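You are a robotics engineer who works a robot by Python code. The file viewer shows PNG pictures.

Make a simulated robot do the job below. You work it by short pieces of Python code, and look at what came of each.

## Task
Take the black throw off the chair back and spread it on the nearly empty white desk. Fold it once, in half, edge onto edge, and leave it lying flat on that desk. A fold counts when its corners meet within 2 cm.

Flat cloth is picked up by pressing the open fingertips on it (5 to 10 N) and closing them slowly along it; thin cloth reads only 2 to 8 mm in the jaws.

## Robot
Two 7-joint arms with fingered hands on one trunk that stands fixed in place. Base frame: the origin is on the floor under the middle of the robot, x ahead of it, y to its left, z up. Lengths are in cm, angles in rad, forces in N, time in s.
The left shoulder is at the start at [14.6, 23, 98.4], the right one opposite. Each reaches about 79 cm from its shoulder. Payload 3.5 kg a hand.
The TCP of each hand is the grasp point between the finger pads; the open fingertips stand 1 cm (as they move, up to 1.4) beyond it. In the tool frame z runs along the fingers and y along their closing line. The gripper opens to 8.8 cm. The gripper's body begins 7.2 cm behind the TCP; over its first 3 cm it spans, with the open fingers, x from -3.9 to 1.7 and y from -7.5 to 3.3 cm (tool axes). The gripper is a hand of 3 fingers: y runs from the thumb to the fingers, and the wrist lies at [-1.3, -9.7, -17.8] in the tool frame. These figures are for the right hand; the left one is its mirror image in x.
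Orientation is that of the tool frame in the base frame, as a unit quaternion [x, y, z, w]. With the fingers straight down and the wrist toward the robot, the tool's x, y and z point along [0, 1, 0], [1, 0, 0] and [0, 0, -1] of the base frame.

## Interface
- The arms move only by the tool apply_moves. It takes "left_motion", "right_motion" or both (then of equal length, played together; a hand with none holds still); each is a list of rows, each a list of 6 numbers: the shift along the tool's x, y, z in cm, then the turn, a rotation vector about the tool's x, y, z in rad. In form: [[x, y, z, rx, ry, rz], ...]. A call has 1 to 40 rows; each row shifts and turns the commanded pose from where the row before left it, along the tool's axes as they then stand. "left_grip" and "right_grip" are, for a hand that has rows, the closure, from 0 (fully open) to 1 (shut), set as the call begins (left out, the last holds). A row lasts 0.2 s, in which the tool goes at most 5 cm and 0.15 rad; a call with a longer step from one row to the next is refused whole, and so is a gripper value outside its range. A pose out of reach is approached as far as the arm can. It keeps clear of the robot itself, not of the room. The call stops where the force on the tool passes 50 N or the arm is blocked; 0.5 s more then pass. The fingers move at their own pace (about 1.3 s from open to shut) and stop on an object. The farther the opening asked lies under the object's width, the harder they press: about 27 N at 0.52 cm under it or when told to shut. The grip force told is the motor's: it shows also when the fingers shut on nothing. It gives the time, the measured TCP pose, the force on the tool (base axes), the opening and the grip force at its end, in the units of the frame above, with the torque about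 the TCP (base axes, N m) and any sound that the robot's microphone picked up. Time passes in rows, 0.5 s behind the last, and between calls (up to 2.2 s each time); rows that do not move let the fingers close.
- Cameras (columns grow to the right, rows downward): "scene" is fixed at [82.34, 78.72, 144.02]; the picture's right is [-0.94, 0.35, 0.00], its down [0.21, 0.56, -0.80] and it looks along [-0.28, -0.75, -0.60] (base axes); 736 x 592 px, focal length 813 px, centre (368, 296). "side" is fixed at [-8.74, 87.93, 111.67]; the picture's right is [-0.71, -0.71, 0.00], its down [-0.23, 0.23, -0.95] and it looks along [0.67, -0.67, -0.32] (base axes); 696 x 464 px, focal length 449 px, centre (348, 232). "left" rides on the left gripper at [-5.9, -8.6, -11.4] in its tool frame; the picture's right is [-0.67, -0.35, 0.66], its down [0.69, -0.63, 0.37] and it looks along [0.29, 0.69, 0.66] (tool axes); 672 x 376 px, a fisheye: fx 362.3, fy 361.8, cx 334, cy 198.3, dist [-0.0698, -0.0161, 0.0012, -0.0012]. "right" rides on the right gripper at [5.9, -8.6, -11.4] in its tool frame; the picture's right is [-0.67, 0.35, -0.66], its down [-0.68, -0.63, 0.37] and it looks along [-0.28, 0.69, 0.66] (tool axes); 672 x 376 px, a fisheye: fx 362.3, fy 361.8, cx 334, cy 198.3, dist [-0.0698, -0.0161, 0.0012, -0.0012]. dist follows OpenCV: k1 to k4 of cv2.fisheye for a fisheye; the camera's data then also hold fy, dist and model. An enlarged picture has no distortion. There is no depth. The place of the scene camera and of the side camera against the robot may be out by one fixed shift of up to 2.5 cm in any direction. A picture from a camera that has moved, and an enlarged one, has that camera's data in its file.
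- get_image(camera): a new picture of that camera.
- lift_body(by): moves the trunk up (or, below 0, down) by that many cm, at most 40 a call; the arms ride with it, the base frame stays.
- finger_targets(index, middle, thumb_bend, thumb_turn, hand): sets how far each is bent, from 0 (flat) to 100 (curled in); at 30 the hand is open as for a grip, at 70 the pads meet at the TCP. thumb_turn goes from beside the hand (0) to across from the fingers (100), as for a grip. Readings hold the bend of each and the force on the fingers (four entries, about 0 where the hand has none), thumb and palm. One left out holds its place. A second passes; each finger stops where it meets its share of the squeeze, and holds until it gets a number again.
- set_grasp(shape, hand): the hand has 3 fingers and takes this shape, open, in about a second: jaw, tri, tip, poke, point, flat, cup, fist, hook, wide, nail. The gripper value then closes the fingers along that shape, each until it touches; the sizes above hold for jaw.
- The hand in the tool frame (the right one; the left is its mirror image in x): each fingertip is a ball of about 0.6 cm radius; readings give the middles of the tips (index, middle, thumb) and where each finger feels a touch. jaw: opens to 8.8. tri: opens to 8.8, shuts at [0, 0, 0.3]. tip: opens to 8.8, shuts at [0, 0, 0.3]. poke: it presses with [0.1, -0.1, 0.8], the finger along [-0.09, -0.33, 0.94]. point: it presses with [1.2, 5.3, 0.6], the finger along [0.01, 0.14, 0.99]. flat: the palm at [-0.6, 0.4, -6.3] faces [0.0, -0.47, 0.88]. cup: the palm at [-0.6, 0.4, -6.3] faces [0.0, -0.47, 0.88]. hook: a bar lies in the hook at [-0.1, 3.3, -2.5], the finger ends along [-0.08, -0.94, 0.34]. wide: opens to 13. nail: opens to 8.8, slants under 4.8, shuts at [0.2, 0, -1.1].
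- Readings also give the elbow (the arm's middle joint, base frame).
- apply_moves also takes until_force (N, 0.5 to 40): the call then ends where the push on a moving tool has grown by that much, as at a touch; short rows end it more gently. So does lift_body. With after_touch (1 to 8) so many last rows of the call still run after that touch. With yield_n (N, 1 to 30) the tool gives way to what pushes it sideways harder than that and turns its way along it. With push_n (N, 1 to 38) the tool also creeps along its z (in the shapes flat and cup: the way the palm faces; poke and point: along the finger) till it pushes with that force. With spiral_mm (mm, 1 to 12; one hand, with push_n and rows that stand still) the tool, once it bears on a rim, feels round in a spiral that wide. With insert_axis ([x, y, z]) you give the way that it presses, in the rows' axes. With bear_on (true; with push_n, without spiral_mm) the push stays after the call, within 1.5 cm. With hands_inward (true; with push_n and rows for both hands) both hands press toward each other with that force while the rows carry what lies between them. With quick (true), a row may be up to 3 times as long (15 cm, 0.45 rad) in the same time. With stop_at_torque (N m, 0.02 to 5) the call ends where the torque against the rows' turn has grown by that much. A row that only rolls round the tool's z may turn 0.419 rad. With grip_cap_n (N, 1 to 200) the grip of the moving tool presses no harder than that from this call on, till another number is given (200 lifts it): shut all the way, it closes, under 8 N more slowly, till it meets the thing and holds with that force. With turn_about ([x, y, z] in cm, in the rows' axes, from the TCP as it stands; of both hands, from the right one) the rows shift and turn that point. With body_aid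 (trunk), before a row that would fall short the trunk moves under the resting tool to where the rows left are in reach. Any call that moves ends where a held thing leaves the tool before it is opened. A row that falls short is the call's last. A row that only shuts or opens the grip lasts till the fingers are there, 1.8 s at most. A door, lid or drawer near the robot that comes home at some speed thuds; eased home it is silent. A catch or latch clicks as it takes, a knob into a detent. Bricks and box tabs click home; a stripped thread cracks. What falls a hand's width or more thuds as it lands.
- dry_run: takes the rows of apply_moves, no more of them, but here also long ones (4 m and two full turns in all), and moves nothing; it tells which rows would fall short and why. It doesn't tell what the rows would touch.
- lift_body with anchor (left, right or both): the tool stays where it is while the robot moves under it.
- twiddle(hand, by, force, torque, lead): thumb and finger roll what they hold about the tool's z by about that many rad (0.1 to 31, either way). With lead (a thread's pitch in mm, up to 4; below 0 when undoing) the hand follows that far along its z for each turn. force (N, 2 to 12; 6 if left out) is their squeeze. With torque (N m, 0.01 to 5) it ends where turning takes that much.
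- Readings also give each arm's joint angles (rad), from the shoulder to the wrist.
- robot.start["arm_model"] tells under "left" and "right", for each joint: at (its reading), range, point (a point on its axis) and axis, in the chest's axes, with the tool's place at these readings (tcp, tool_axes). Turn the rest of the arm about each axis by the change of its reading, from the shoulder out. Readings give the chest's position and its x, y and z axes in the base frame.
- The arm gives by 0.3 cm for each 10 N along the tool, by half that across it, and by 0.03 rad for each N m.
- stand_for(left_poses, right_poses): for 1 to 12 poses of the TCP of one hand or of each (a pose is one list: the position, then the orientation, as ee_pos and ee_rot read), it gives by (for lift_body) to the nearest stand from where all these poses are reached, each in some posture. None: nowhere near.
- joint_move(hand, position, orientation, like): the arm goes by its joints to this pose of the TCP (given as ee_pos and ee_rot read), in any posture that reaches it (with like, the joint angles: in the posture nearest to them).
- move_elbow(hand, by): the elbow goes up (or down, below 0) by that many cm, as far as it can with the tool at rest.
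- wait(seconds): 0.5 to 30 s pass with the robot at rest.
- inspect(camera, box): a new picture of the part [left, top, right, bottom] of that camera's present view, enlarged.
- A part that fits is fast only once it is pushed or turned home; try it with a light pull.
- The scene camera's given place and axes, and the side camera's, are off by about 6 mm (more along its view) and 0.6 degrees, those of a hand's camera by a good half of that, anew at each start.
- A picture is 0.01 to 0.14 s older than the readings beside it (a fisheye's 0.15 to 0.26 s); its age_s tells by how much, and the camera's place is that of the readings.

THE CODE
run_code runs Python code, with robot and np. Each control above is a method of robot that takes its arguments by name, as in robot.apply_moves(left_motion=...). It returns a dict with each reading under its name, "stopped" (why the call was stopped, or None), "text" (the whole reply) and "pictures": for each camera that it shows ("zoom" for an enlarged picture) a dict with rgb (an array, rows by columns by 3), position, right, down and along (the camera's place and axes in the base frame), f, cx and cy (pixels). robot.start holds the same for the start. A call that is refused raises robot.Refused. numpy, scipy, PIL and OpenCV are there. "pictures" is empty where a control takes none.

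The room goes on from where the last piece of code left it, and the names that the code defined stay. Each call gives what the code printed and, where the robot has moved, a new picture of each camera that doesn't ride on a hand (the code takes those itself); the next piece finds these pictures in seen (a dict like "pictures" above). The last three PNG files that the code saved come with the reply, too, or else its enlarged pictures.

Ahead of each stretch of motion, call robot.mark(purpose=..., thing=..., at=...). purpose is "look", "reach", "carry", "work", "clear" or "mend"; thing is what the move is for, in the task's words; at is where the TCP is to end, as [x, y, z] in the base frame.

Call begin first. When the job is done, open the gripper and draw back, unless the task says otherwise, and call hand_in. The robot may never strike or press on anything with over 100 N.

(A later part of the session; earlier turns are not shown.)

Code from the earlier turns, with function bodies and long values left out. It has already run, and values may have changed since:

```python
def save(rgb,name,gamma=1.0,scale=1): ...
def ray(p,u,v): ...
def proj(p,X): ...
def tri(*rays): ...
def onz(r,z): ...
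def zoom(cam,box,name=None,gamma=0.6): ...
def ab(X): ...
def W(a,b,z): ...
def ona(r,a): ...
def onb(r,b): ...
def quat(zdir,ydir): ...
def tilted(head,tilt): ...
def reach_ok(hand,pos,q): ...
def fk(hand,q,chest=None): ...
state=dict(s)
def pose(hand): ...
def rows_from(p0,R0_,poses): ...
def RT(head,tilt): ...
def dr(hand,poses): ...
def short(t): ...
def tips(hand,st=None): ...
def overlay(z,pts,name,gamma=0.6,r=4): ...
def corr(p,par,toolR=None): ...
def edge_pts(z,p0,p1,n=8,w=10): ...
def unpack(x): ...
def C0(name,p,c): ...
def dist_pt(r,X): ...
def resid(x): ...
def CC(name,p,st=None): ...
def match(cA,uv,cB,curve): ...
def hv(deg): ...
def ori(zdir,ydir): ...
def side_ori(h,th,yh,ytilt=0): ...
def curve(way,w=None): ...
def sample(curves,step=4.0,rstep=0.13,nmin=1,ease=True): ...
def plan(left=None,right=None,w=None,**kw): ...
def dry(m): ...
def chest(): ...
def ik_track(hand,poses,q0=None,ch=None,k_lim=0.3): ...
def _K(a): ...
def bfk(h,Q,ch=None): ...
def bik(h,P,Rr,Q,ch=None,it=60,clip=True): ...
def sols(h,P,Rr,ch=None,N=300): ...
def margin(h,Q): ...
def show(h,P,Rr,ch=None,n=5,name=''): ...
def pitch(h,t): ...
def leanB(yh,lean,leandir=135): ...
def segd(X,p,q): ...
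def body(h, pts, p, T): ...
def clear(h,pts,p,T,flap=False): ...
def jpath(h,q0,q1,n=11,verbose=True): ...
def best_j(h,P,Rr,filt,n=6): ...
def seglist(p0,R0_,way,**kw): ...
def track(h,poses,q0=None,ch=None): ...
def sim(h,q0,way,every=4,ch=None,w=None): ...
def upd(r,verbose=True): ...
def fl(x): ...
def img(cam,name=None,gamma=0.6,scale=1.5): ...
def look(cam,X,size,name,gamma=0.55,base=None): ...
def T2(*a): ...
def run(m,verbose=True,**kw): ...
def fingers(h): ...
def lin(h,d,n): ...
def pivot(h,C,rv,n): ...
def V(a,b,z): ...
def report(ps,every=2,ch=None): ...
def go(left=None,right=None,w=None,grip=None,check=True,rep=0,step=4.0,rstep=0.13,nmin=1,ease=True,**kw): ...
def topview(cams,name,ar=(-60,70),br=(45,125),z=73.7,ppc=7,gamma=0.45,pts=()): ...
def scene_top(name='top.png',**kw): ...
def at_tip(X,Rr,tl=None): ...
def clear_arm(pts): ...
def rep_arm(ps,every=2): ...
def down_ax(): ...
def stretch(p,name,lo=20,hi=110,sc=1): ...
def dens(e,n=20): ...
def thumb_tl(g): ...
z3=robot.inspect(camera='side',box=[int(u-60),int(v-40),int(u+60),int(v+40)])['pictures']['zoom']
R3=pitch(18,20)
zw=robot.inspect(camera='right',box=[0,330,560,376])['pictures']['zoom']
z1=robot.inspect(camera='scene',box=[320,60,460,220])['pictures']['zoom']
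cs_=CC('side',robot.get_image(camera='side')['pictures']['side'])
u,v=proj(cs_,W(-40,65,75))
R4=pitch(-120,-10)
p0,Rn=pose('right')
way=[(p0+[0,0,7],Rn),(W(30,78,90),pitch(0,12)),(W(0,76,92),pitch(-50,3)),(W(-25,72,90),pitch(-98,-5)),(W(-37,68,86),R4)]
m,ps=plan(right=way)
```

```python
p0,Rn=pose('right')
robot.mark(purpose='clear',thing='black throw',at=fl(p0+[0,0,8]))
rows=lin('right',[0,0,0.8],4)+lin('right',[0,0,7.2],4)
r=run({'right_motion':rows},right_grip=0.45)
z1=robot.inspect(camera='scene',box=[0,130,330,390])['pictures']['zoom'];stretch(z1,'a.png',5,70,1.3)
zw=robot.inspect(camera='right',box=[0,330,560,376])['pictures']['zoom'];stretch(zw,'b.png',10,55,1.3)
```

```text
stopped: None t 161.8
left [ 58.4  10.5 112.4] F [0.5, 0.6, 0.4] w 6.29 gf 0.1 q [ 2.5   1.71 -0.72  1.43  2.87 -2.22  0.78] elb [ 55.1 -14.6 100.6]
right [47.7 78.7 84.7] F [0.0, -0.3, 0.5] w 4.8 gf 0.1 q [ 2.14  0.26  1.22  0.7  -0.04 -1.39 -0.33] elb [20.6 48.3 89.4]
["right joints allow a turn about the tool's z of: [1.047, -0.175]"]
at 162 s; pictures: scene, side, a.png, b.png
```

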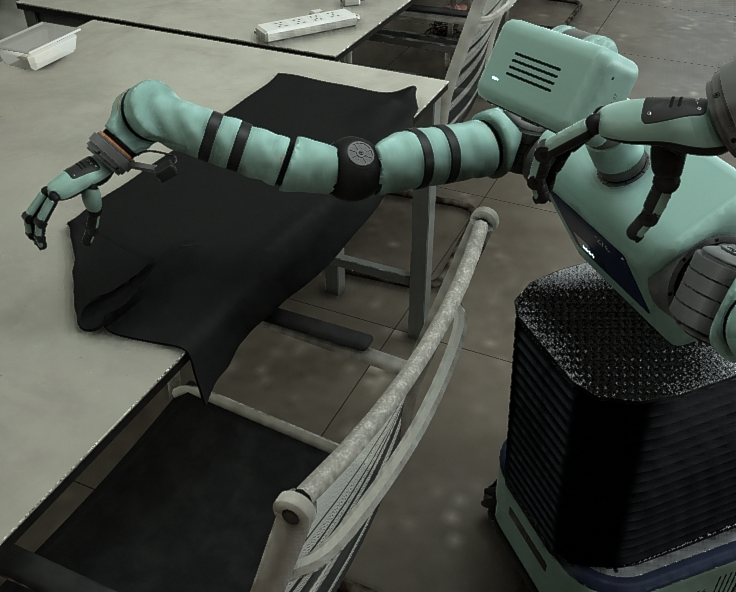

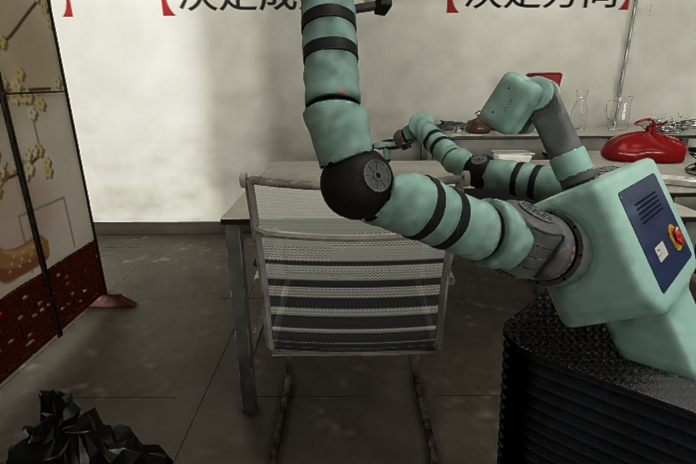

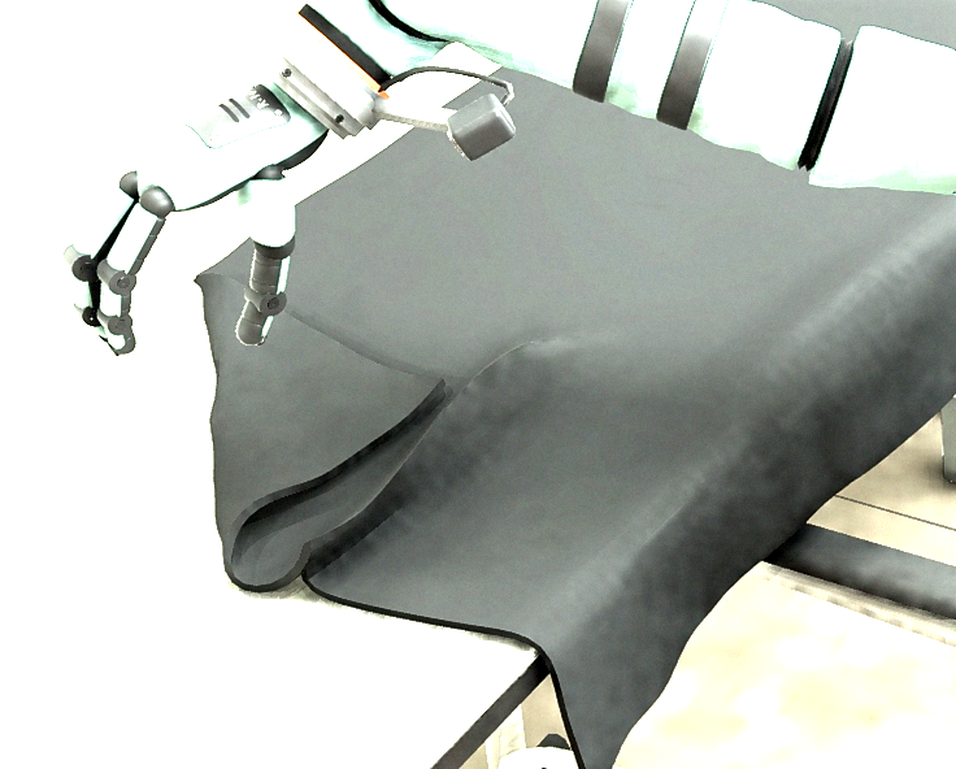

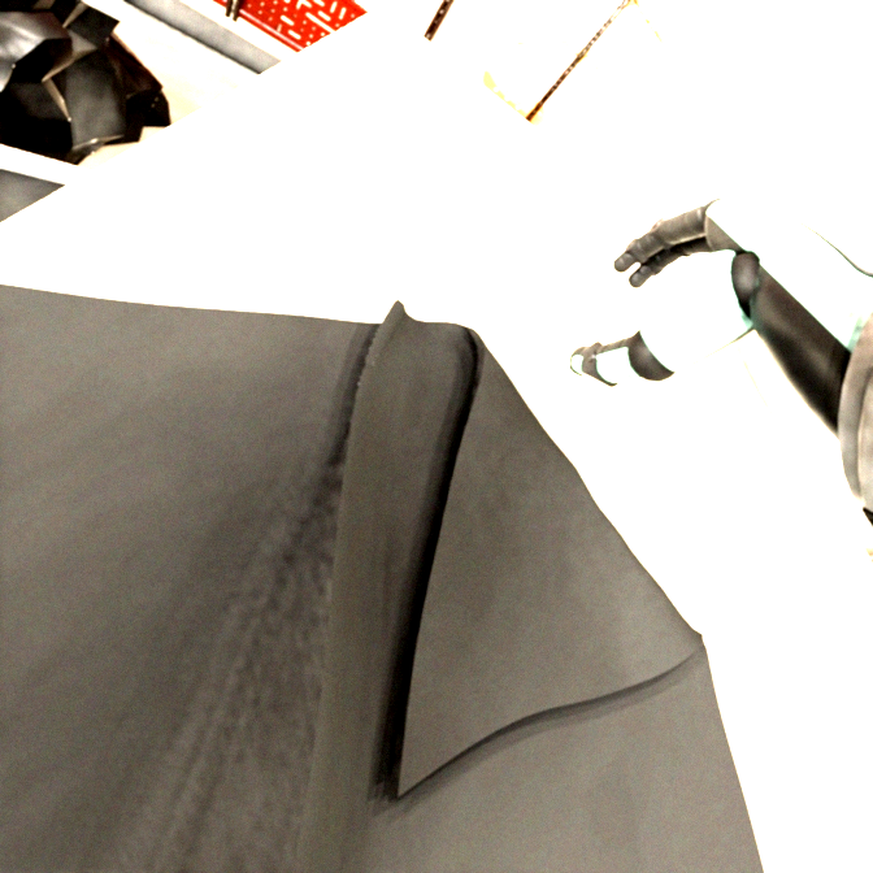

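```python
ZW=CC('right',zw);S=CC('scene',z1)
print('A',T2(ray(ZW,400/1.3,797/1.3),ray(S,443/1.3,380/1.3)),'foot',T2(ray(ZW,702/1.3,636/1.3),ray(S,197/1.3,278/1.3)))
R4=pitch(-115,-8)
way=[(W(30,78,90),pitch(0,12)),(W(0,76,92),pitch(-50,3)),(W(-25,72,90),pitch(-96,-4)),(W(-38,68,85),R4)]
robot.mark(purpose='reach',thing='black throw',at=fl(way[-1][0]))
r=go(right=way,grip=0.28,step=4.5,rstep=0.14)
c1=img('right',scale=1.5)
z1=robot.inspect(camera='scene',box=[320,30,460,190])['pictures']['zoom'];stretch(z1,'a.png',5,90,1.2)
```

```text
A (array([34.9, 75.6, 75.1]), [0.03, 0.03]) foot (array([32.5, 93.9, 75.1]), [0.14, 0.14])
stopped: None t 167.2
left [ 58.4  10.7 112.5] F [-1.1, -0.7, -0.1] w 6.29 gf 0.1 q [ 2.51  1.7  -0.72  1.42  2.87 -2.24  0.79] elb [ 55.1 -14.3 100.2]
right [-38.3  68.4  84.6] F [0.4, 0.0, -0.4] w 6.55 gf 0.1 q [ 1.96  1.27  1.45  1.42 -0.91 -1.83  0.32] elb [-7.  59.6 92. ]
["right joints allow a turn about the tool's z of: [1.222, -1.92]"]
at 167 s; pictures: scene, side, right.png, a.png
```

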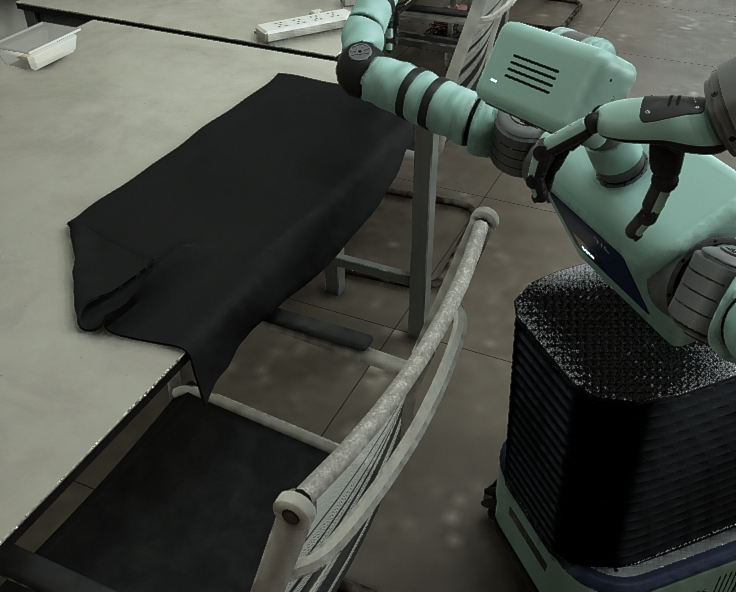

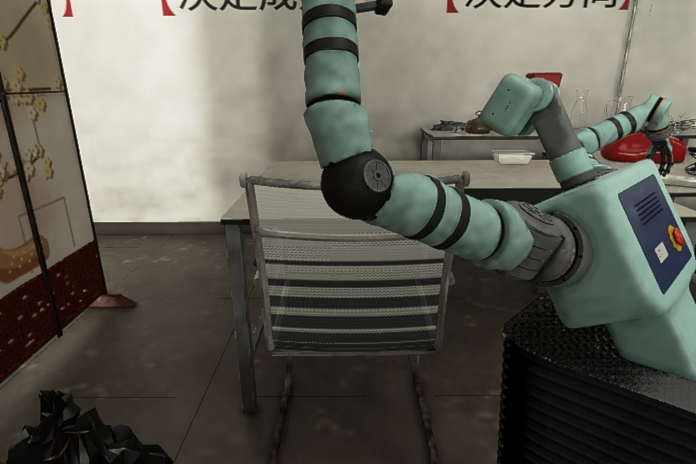

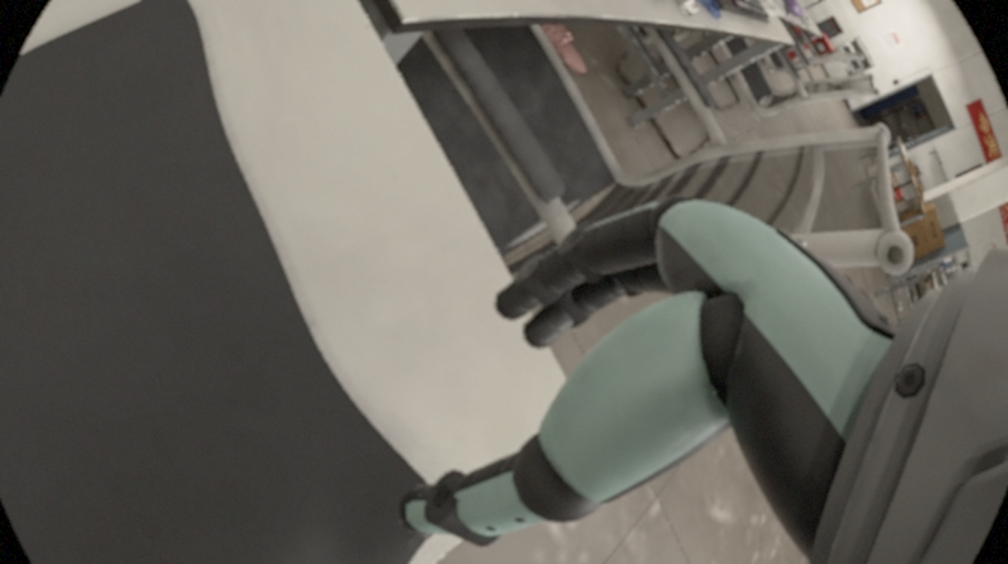

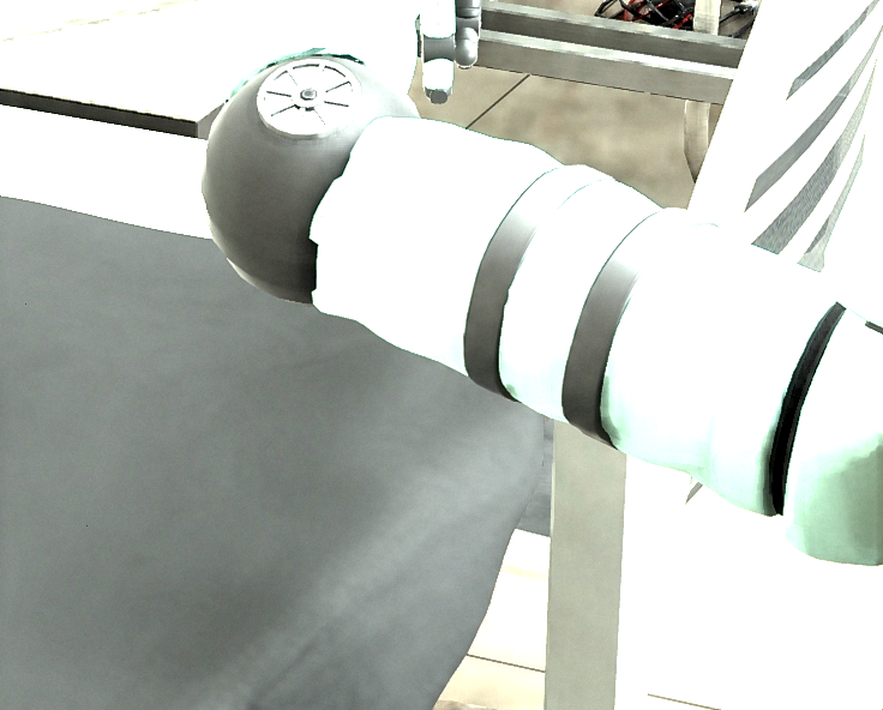

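```python
S=CC('scene',robot.inspect(camera='scene',box=[320,60,460,220])['pictures']['zoom'])
zw=robot.inspect(camera='right',box=[130,200,400,376])['pictures']['zoom'];save(zw['rgb'],'b.png',0.55,1.3);ZW=CC('right',zw)
zw2=robot.inspect(camera='right',box=[60,340,560,376])['pictures']['zoom'];stretch(zw2,'c.png',10,120,1.3)
eS=np.array([(0,74),(100,95),(200,115),(300,135),(400,157),(480,168),(540,165),(590,148),(635,133),(650,143)])/1.4
dS=dens(eS)
eR=np.array([(190,5),(212,80),(245,180),(285,270),(318,345),(350,395),(400,450),(428,483)])/1.5
for p in eR:
    r2=ray(c1,*p);res=[(tri(ray(S,*q),r2),q) for q in dS];errs=np.array([np.max(x[0][1]) for x in res]);j=errs.argmin()
    print((p*1.5).round(0),(res[j][1]*1.4).round(0),ab(res[j][0][0]),errs[j].round(2),'onz',ab(onz(r2,73.7)))
print('knob ray',[ab(onz(ray(c1,893/1.5,250/1.5),z)) for z in (93,94,95)],ab(c1['position']))
print('armrest',[ab(onz(ray(c1,u/1.5,v/1.5),67)) for u,v in [(450,40),(548,190)]])
```

```text
[190.   5.] [ 0. 74.] [-39.4  93.2  74.1] 0.09 onz [-39.6  93.8  73.7]
[212.  80.] [120.  99.] [-39.4  87.3  73.9] 0.01 onz [-39.4  87.4  73.7]
[245. 180.] [250. 125.] [-39.   80.8  74. ] 0.01 onz [-39.1  81.   73.7]
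[285. 270.] [355. 147.] [-38.9  76.   73.8] 0.01 onz [-39.   76.   73.7]
[318. 345.] [432. 161.] [-38.6  72.2  74. ] 0.03 onz [-38.8  72.2  73.7]
[350. 395.] [492. 167.] [-38.7  69.5  74.1] 0.03 onz [-38.9  69.5  73.7]
[400. 450.] [568. 156.] [-39.1  66.3  75. ] 0.0 onz [-39.7  66.   73.7]
[428. 483.] [606. 143.] [-39.   64.6  75.9] 0.02 onz [-40.   63.9  73.7]
knob ray [array([-62.2,  61.3,  93. ]), array([-54. ,  63.9,  94. ]), array([-45.7,  66.5,  95. ])] [-29.7  71.6  97. ]
armrest [array([-65. ,  91.5,  67. ]), array([-66.2,  74.9,  67. ])]
at 167 s; pictures: b.png, c.png
```

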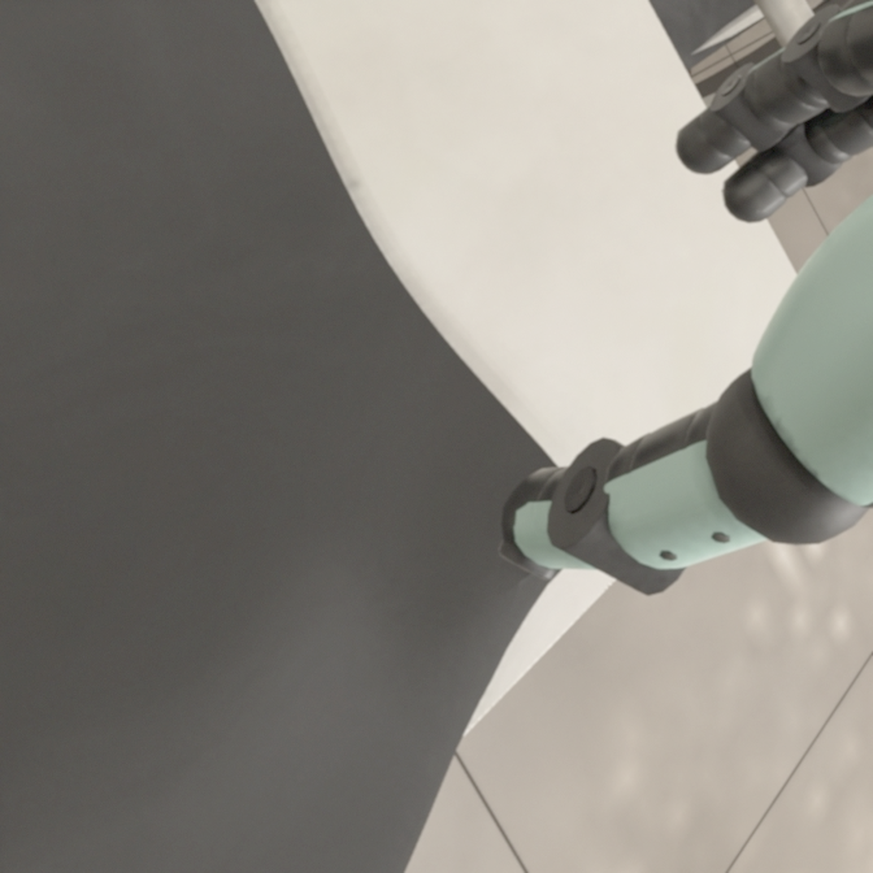

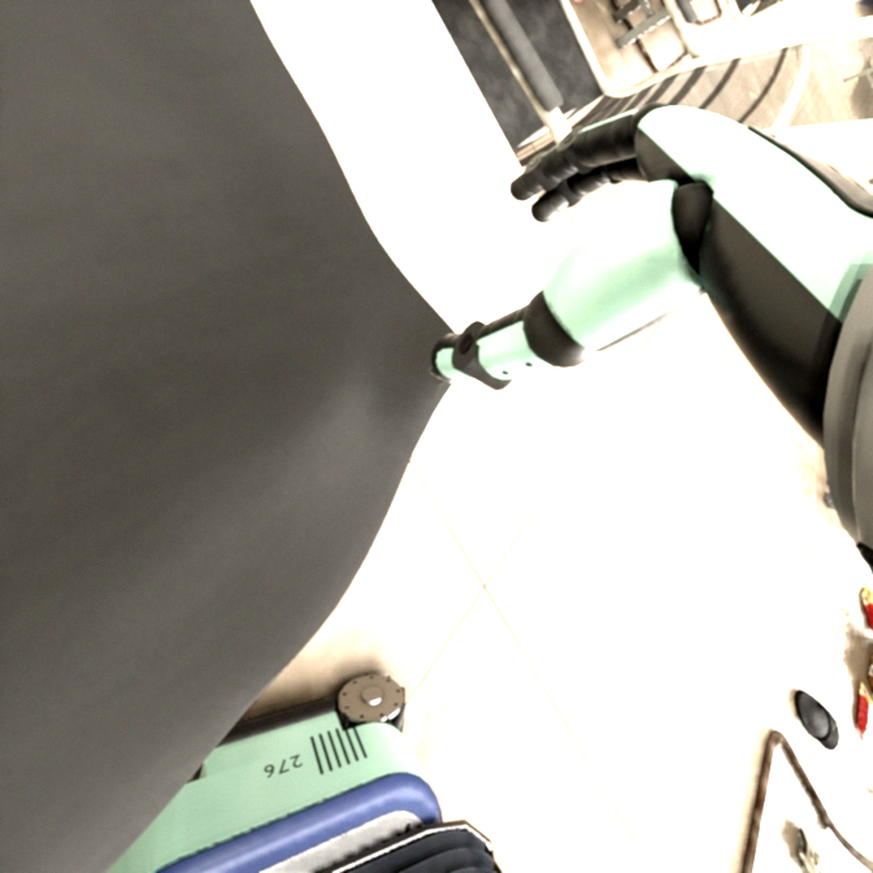

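```python
R5=pitch(-130,-25)
ft=np.array(state['right_fingertips']);tlf=ft[:2].mean(0);print(ft)
w0=at_tip(W(-43.2,65.4,77.5),R5,tlf);w1=at_tip(W(-41,65.1,74.45),R5,tlf);w2=at_tip(W(-37.2,64.9,74.4),R5,tlf)
robot.mark(purpose='reach',thing='black throw',at=fl(w2[0]))
m,ps=plan(right=[w0,w1,w2],w=[3,2,2.5],step=1.8);rep_arm(ps,4)
r=go(right=[w0,w1,w2],w=[3,2,2.5],step=1.8)
fingers('right')
z2=robot.inspect(camera='right',box=[200,100,450,350])['pictures']['zoom'];save(z2['rgb'],'b.png',0.5,1.2)
```

```text
[[ 0.5   3.67  0.37]
 [-0.9   3.76  0.24]
 [ 0.   -3.81  0.28]]
3 [-40.1  65.7  80.5] el [-10.  59.  93.] [ 1.99  1.4   1.59  1.29 -1.04 -1.88  0.54] e0.0 arm-desk 14.1 chair 32.2
7 [-37.5  65.   76.3] el [-8. 59. 92.] [ 1.95  1.32  1.71  1.42 -1.08 -1.84  0.55] e0.0 arm-desk 12.6 chair 31.6
11 [-34.   64.8  76.2] el [-5. 60. 91.] [ 1.98  1.2   1.68  1.56 -1.07 -1.86  0.53] e0.0 arm-desk 12.2 chair 30.6
stopped: None t 170.8
left [ 58.3  10.6 112.5] F [0.0, -0.3, -0.4] w 6.29 gf 0.1 q [ 2.51  1.7  -0.72  1.42  2.87 -2.24  0.79] elb [ 55.1 -14.3 100.2]
right [-33.5  65.   76. ] F [0.4, -0.6, 0.3] w 6.59 gf 0.1 q [ 1.99  1.2   1.67  1.57 -1.08 -1.87  0.53] elb [-4.9 59.9 91.4]
["right joints allow a turn about the tool's z of: [1.222, -2.269]"]
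right tips [array([-36.8,  65.8,  74.1]), array([-36.9,  64.4,  74.2]), array([-30. ,  64.7,  77.4])] ff [0.1, 0.0, 0.1, 0.0, 0.0, 0.1] bend [41.0, 42.0, 39.0, 99.0]
at 171 s; pictures: scene, side, b.png
```

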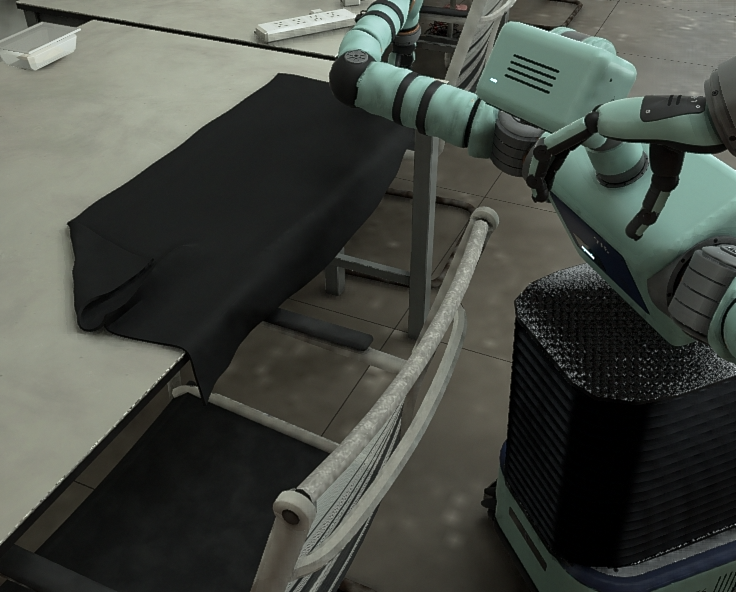

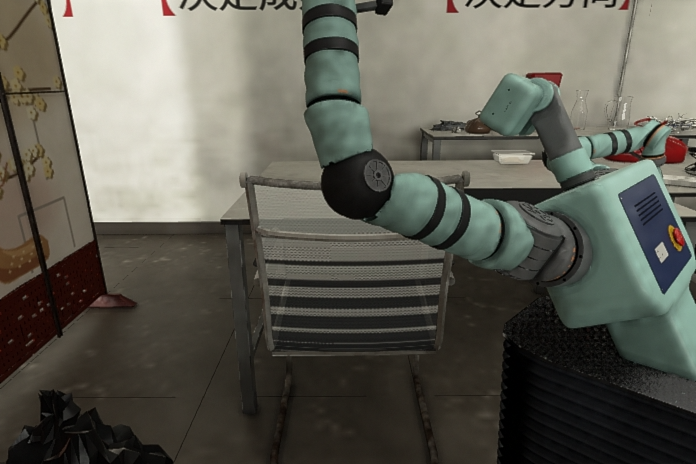

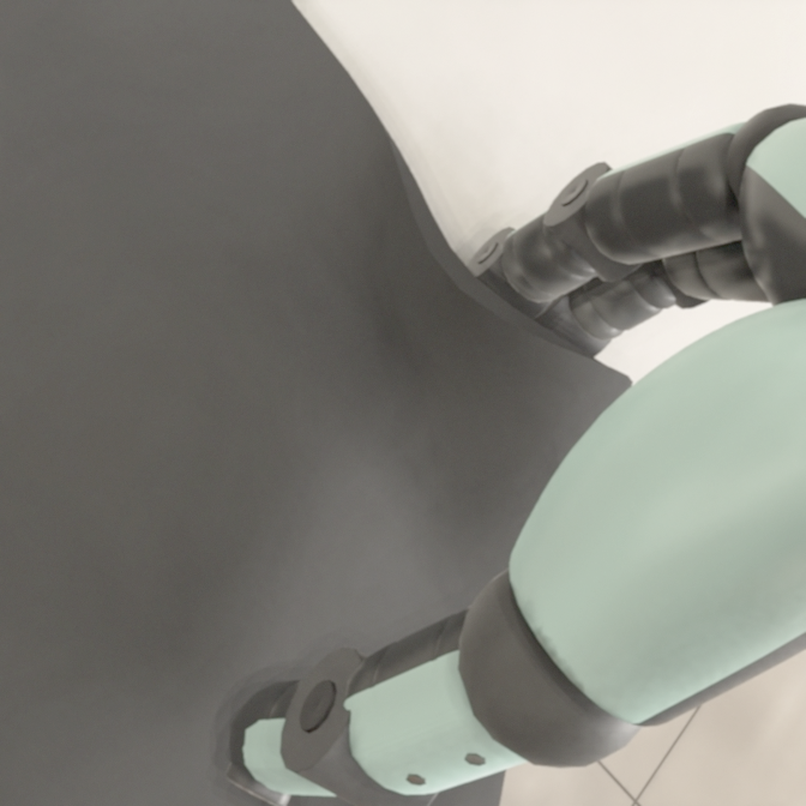

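```python
tg=(W(-38.5,70,94),pitch(-128,-20))
robot.mark(purpose='work',thing='black throw',at=fl(tg[0]))
r=robot.apply_moves(right_motion=[[0]*6]*3,right_grip=1.0);upd(r,False)
if state['right_grip_force']<10: upd(robot.apply_moves(right_motion=[[0]*6]),False)
print(state['right_grip_width'],state['right_grip_force'])
r=go(right=[(W(-36,66,84),pitch(-130,-23)),tg],step=2.2)
zw=robot.inspect(camera='right',box=[0,330,560,376])['pictures']['zoom'];stretch(zw,'b.png',5,90,1.3)
z1=robot.inspect(camera='scene',box=[240,10,480,220])['pictures']['zoom'];stretch(z1,'a.png',5,90,1.3)
```

```text
0.0 26.7
stopped: None t 176.5
left [ 58.3  10.7 112.5] F [-0.6, 0.7, -0.5] w 6.29 gf 0.0 q [ 2.51  1.7  -0.72  1.42  2.87 -2.24  0.79] elb [ 55.1 -14.3 100.2]
right [-38.5  69.9  94. ] F [0.4, 0.6, -0.5] w 0.0 gf 26.9 q [ 2.65  1.54  0.9   0.74 -1.   -2.18  1.05] elb [-14.3  54.7 101.4]
["right joints allow a turn about the tool's z of: [0.349, -1.222]"]
at 178 s; pictures: scene, side, b.png, a.png
```

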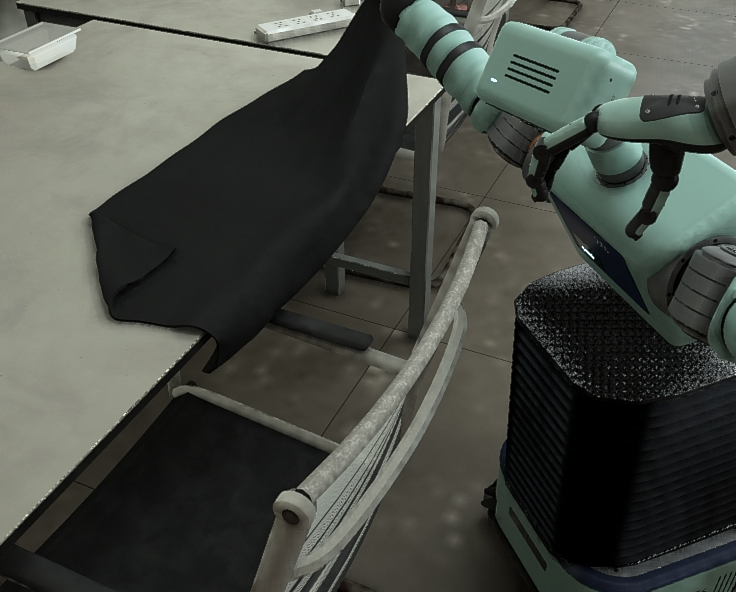

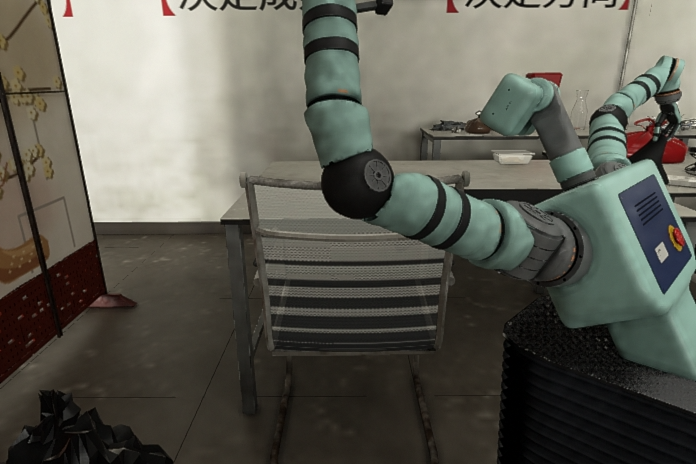

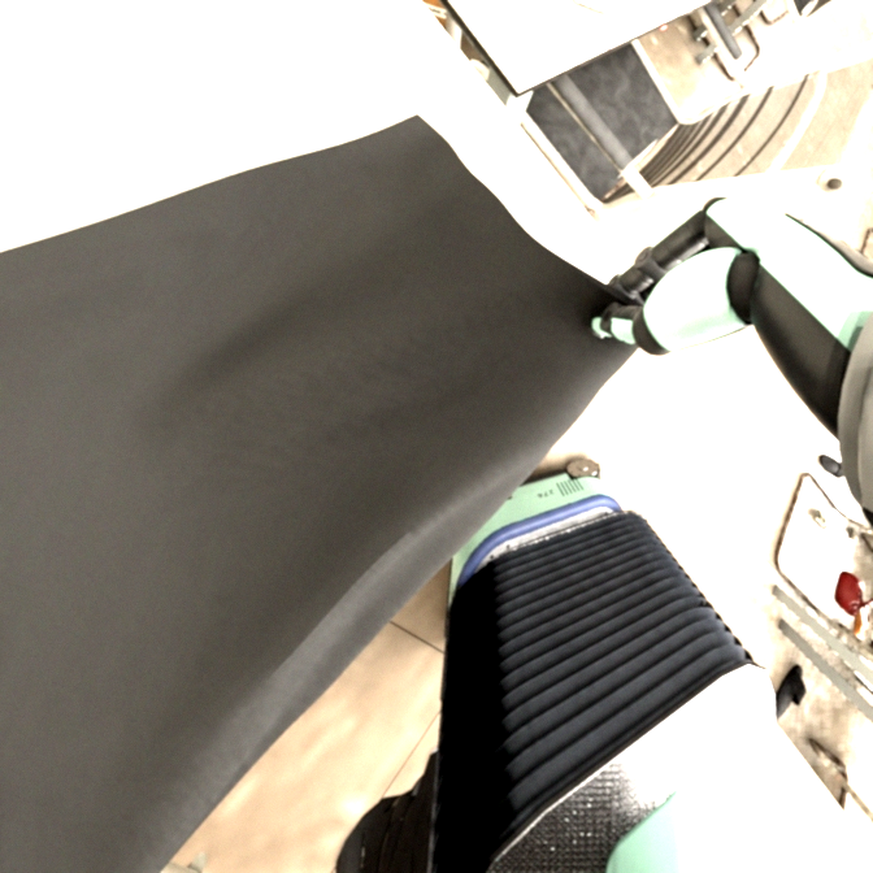

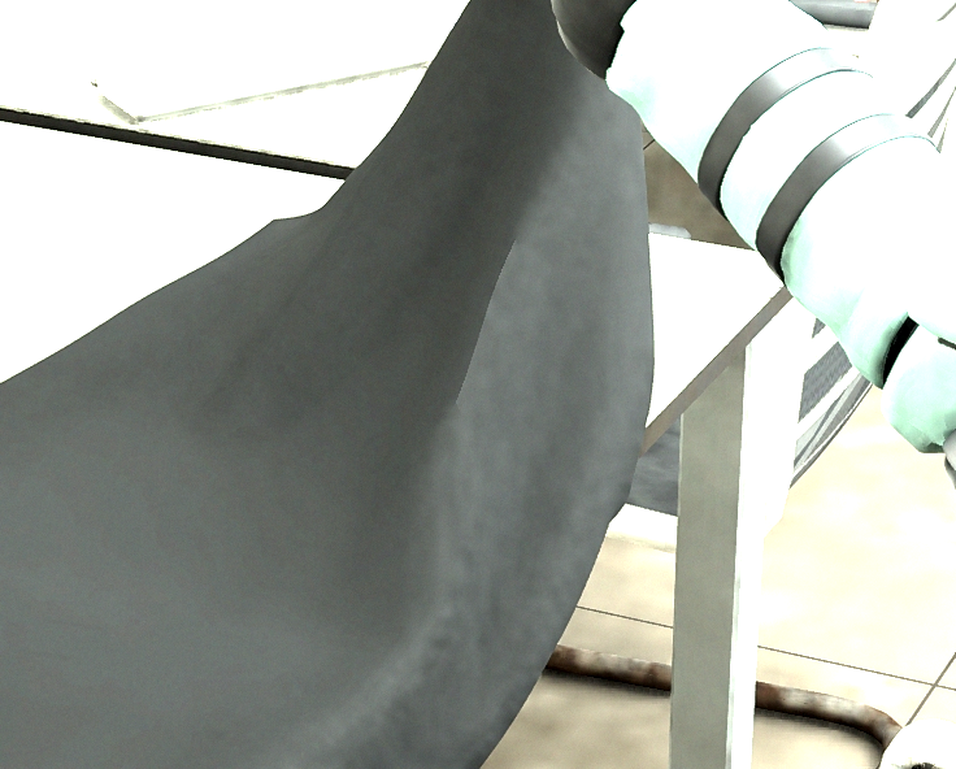

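```python
z3=robot.inspect(camera='side',box=[596,110,696,200])['pictures']['zoom'];save(z3['rgb'],'c.png',0.45,1.2)
z1=robot.inspect(camera='scene',box=[350,50,450,170])['pictures']['zoom'];stretch(z1,'a.png',5,90,1.3)
cl=img('left',name='left.png',scale=1.4)
print(proj(cl,W(-35,62,80)))
```

```text
[620.818 -38.731]
at 178 s; pictures: c.png, a.png, left.png
```

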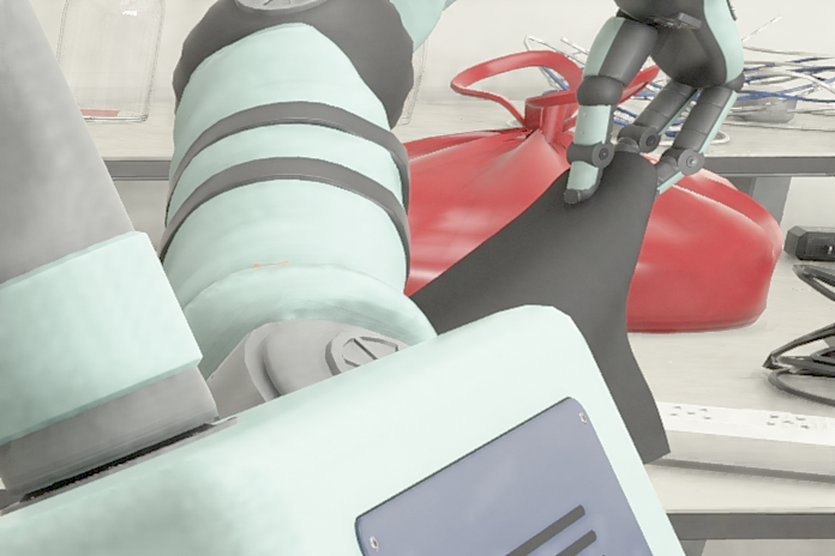

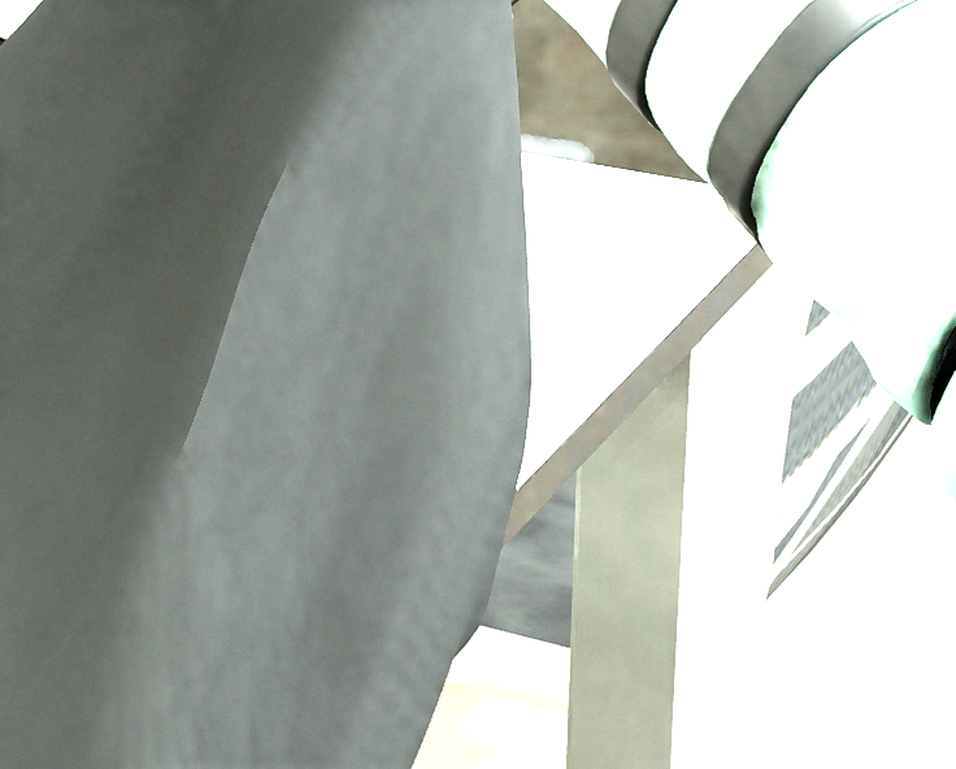

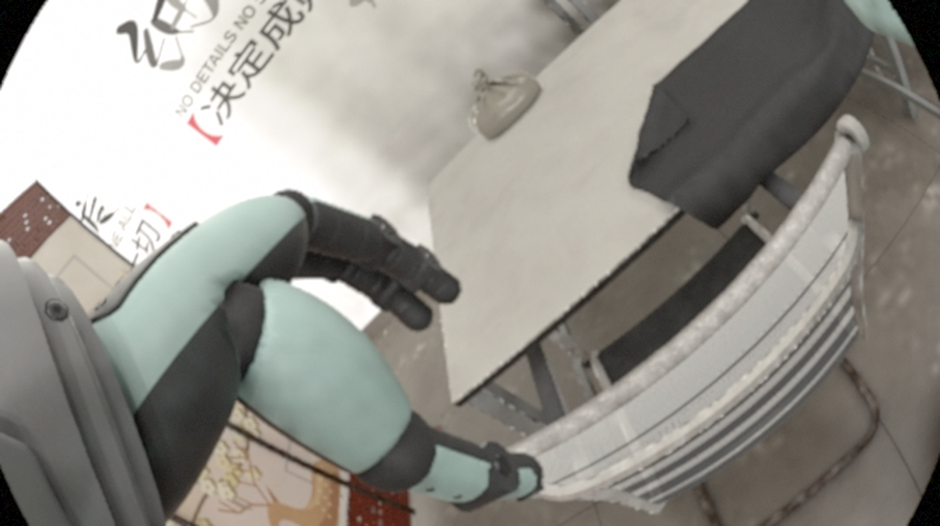

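```python
SD=CC('side',z3)
rs=ray(SD,668/1.2,455/1.2)
print([ab(ona(rs,a)) for a in (-30,-33,-36,-39,-42)])
print('pinch px',proj(SD,pose('right')[0])*1.2)
zl=robot.inspect(camera='left',box=[520,0,672,30])['pictures']['zoom'];save(zl['rgb'],'left.png',0.5,1.4);ZL=CC('left',zl)
S=CC('scene',z1)
for a in (-30,-33,-36,-39,-42): print(a,proj(ZL,ona(rs,a))*1.4,proj(S,ona(rs,a))*1.3,proj(CC('right',zw),ona(rs,a))*1.3)
```

```text
[array([-30. ,  49.8,  85.7]), array([-33. ,  53.9,  84.8]), array([-36. ,  58. ,  83.9]), array([-39. ,  62.1,  82.9]), array([-42. ,  66.2,  82. ])]
pinch px [599.789 200.834]
-30 [1057.453  157.155] [883.126 117.659] [646.041 560.404]
-33 [979.44  188.746] [785.874  92.21 ] [632.437 487.363]
-36 [913.319 215.522] [693.526  68.044] [620.082 421.029]
-39 [856.563 238.506] [605.72   45.067] [608.811 360.518]
-42 [807.314 258.449] [522.129  23.192] [598.489 305.095]
at 178 s; pictures: left.png
```

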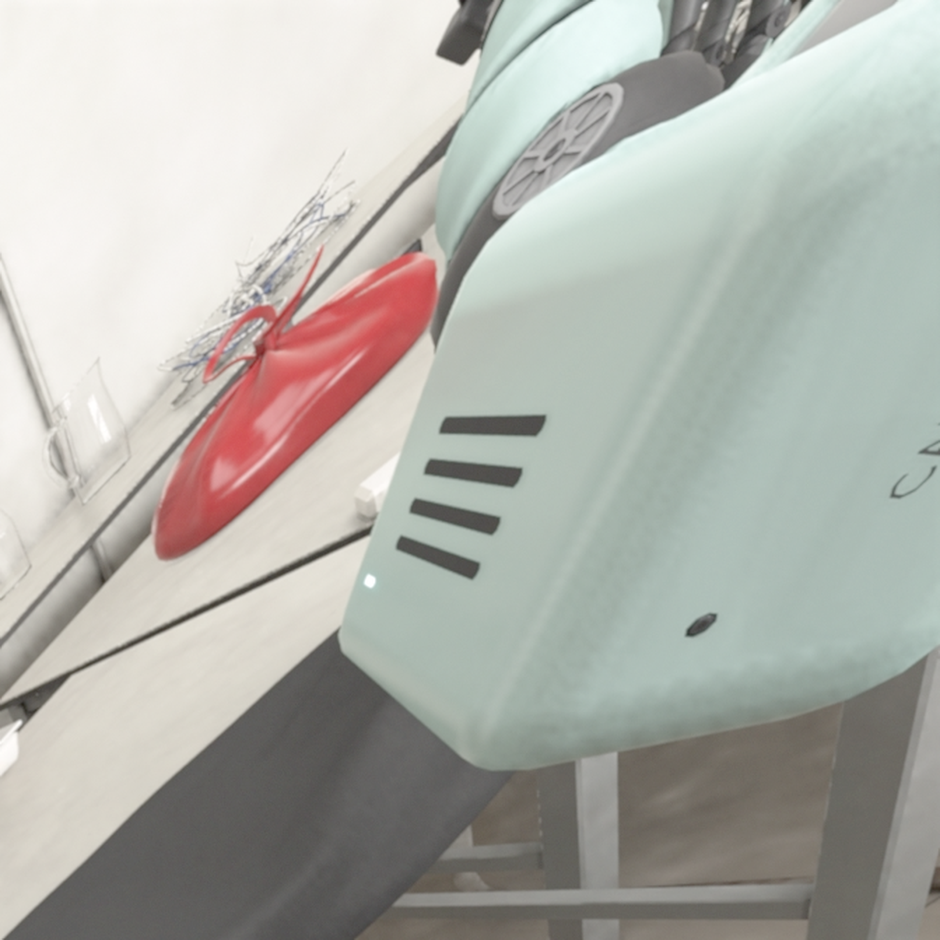

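```python
ZW=CC('right',zw)
print('B',ab(onz(ray(ZW,417/1.3,116/1.3),73.7)))
print([ab(onz(ray(ZW,u/1.3,v/1.3),73.7)) for u,v in [(350,142),(250,171),(120,217),(0,251)]])
def stop_(name='top.png',boxes=([0,150,300,390],[160,30,460,270]),**kw):
    c0=CC('scene',robot.get_image(camera='scene')['pictures']['scene'])
    cs=[c0]+[CC('scene',robot.inspect(camera='scene',box=b)['pictures']['zoom']) for b in boxes]
    topview(cs,name,**kw);return cs
cs=stop_()
z1=robot.inspect(camera='scene',box=[60,170,320,390])['pictures']['zoom'];stretch(z1,'a.png',5,70,1.2)
```

```text
B [-43.1  91.5  73.7]
[array([-36.8,  91.8,  73.7]), array([-29.9,  92.7,  73.7]), array([-22.8,  93.2,  73.7]), array([-18.2,  93.9,  73.7])]
at 178 s; pictures: top.png, a.png
```

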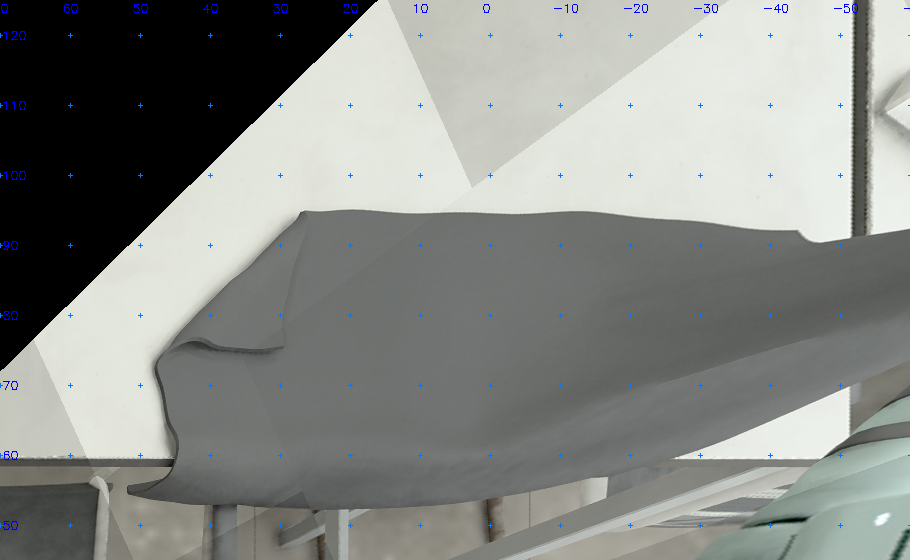

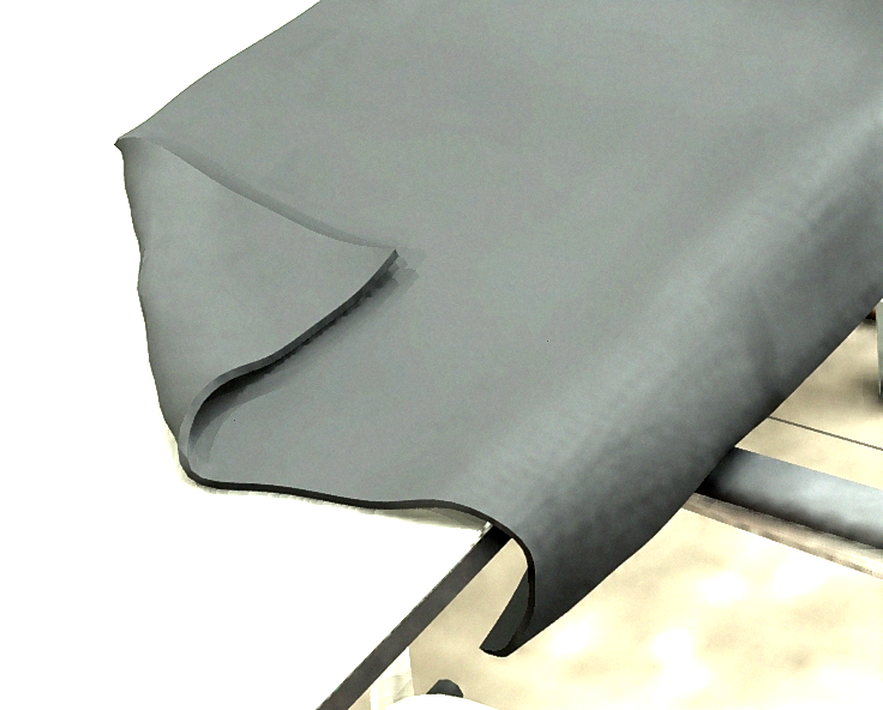

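```python
way=[(W(-40.5,63,90),pitch(-130,-22)),(W(-43,60.5,84),R5),(W(-45.2,60.5,78.5),R5),(W(-46,61.5,75.8),R5)]
robot.mark(purpose='carry',thing='black throw',at=fl(way[-1][0]))
m,ps=plan(right=way,step=2);rep_arm(ps,4)
r=go(right=way,step=2)
zw=robot.inspect(camera='right',box=[0,330,560,376])['pictures']['zoom'];stretch(zw,'b.png',5,90,1.3)
cs=stop_()
z1=robot.inspect(camera='scene',box=[240,30,480,240])['pictures']['zoom'];stretch(z1,'a.png',5,90,1.3)
```

```text
3 [-39.5  64.9  91.8] el [-12.  56.  99.] [ 2.43  1.49  1.08  1.07 -1.02 -2.15  0.81] e0.0 arm-desk 20.0 chair 32.2
7 [-42.   61.5  86.9] el [-14.  56.  97.] [ 2.29  1.54  1.27  1.19 -1.06 -2.05  0.63] e0.0 arm-desk 18.3 chair 32.7
11 [-44.4  60.2  80.5] el [-15.  56.  96.] [ 2.16  1.58  1.54  1.22 -1.18 -1.84  0.48] e0.0 arm-desk 16.8 chair 33.2
15 [-46.   61.5  75.8] el [-16.  56.  95.] [ 2.09  1.63  1.76  1.15 -1.31 -1.66  0.46] e0.0 arm-desk 15.9 chair 33.6
stopped: None t 182.0
left [ 58.3  10.6 112.5] F [-0.2, -0.4, -0.2] w 6.29 gf 0.1 q [ 2.51  1.7  -0.72  1.42  2.87 -2.24  0.79] elb [ 55.1 -14.3 100.2]
right [-46.2  61.6  75.9] F [0.7, 0.8, -1.0] w 0.0 gf 27.0 q [ 2.11  1.64  1.73  1.14 -1.31 -1.66  0.46] elb [-16.8  55.7  94.8]
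["right joints allow a turn about the tool's z of: [0.698, -1.571]"]
at 183 s; pictures: scene, side, b.png, top.png, a.png
```

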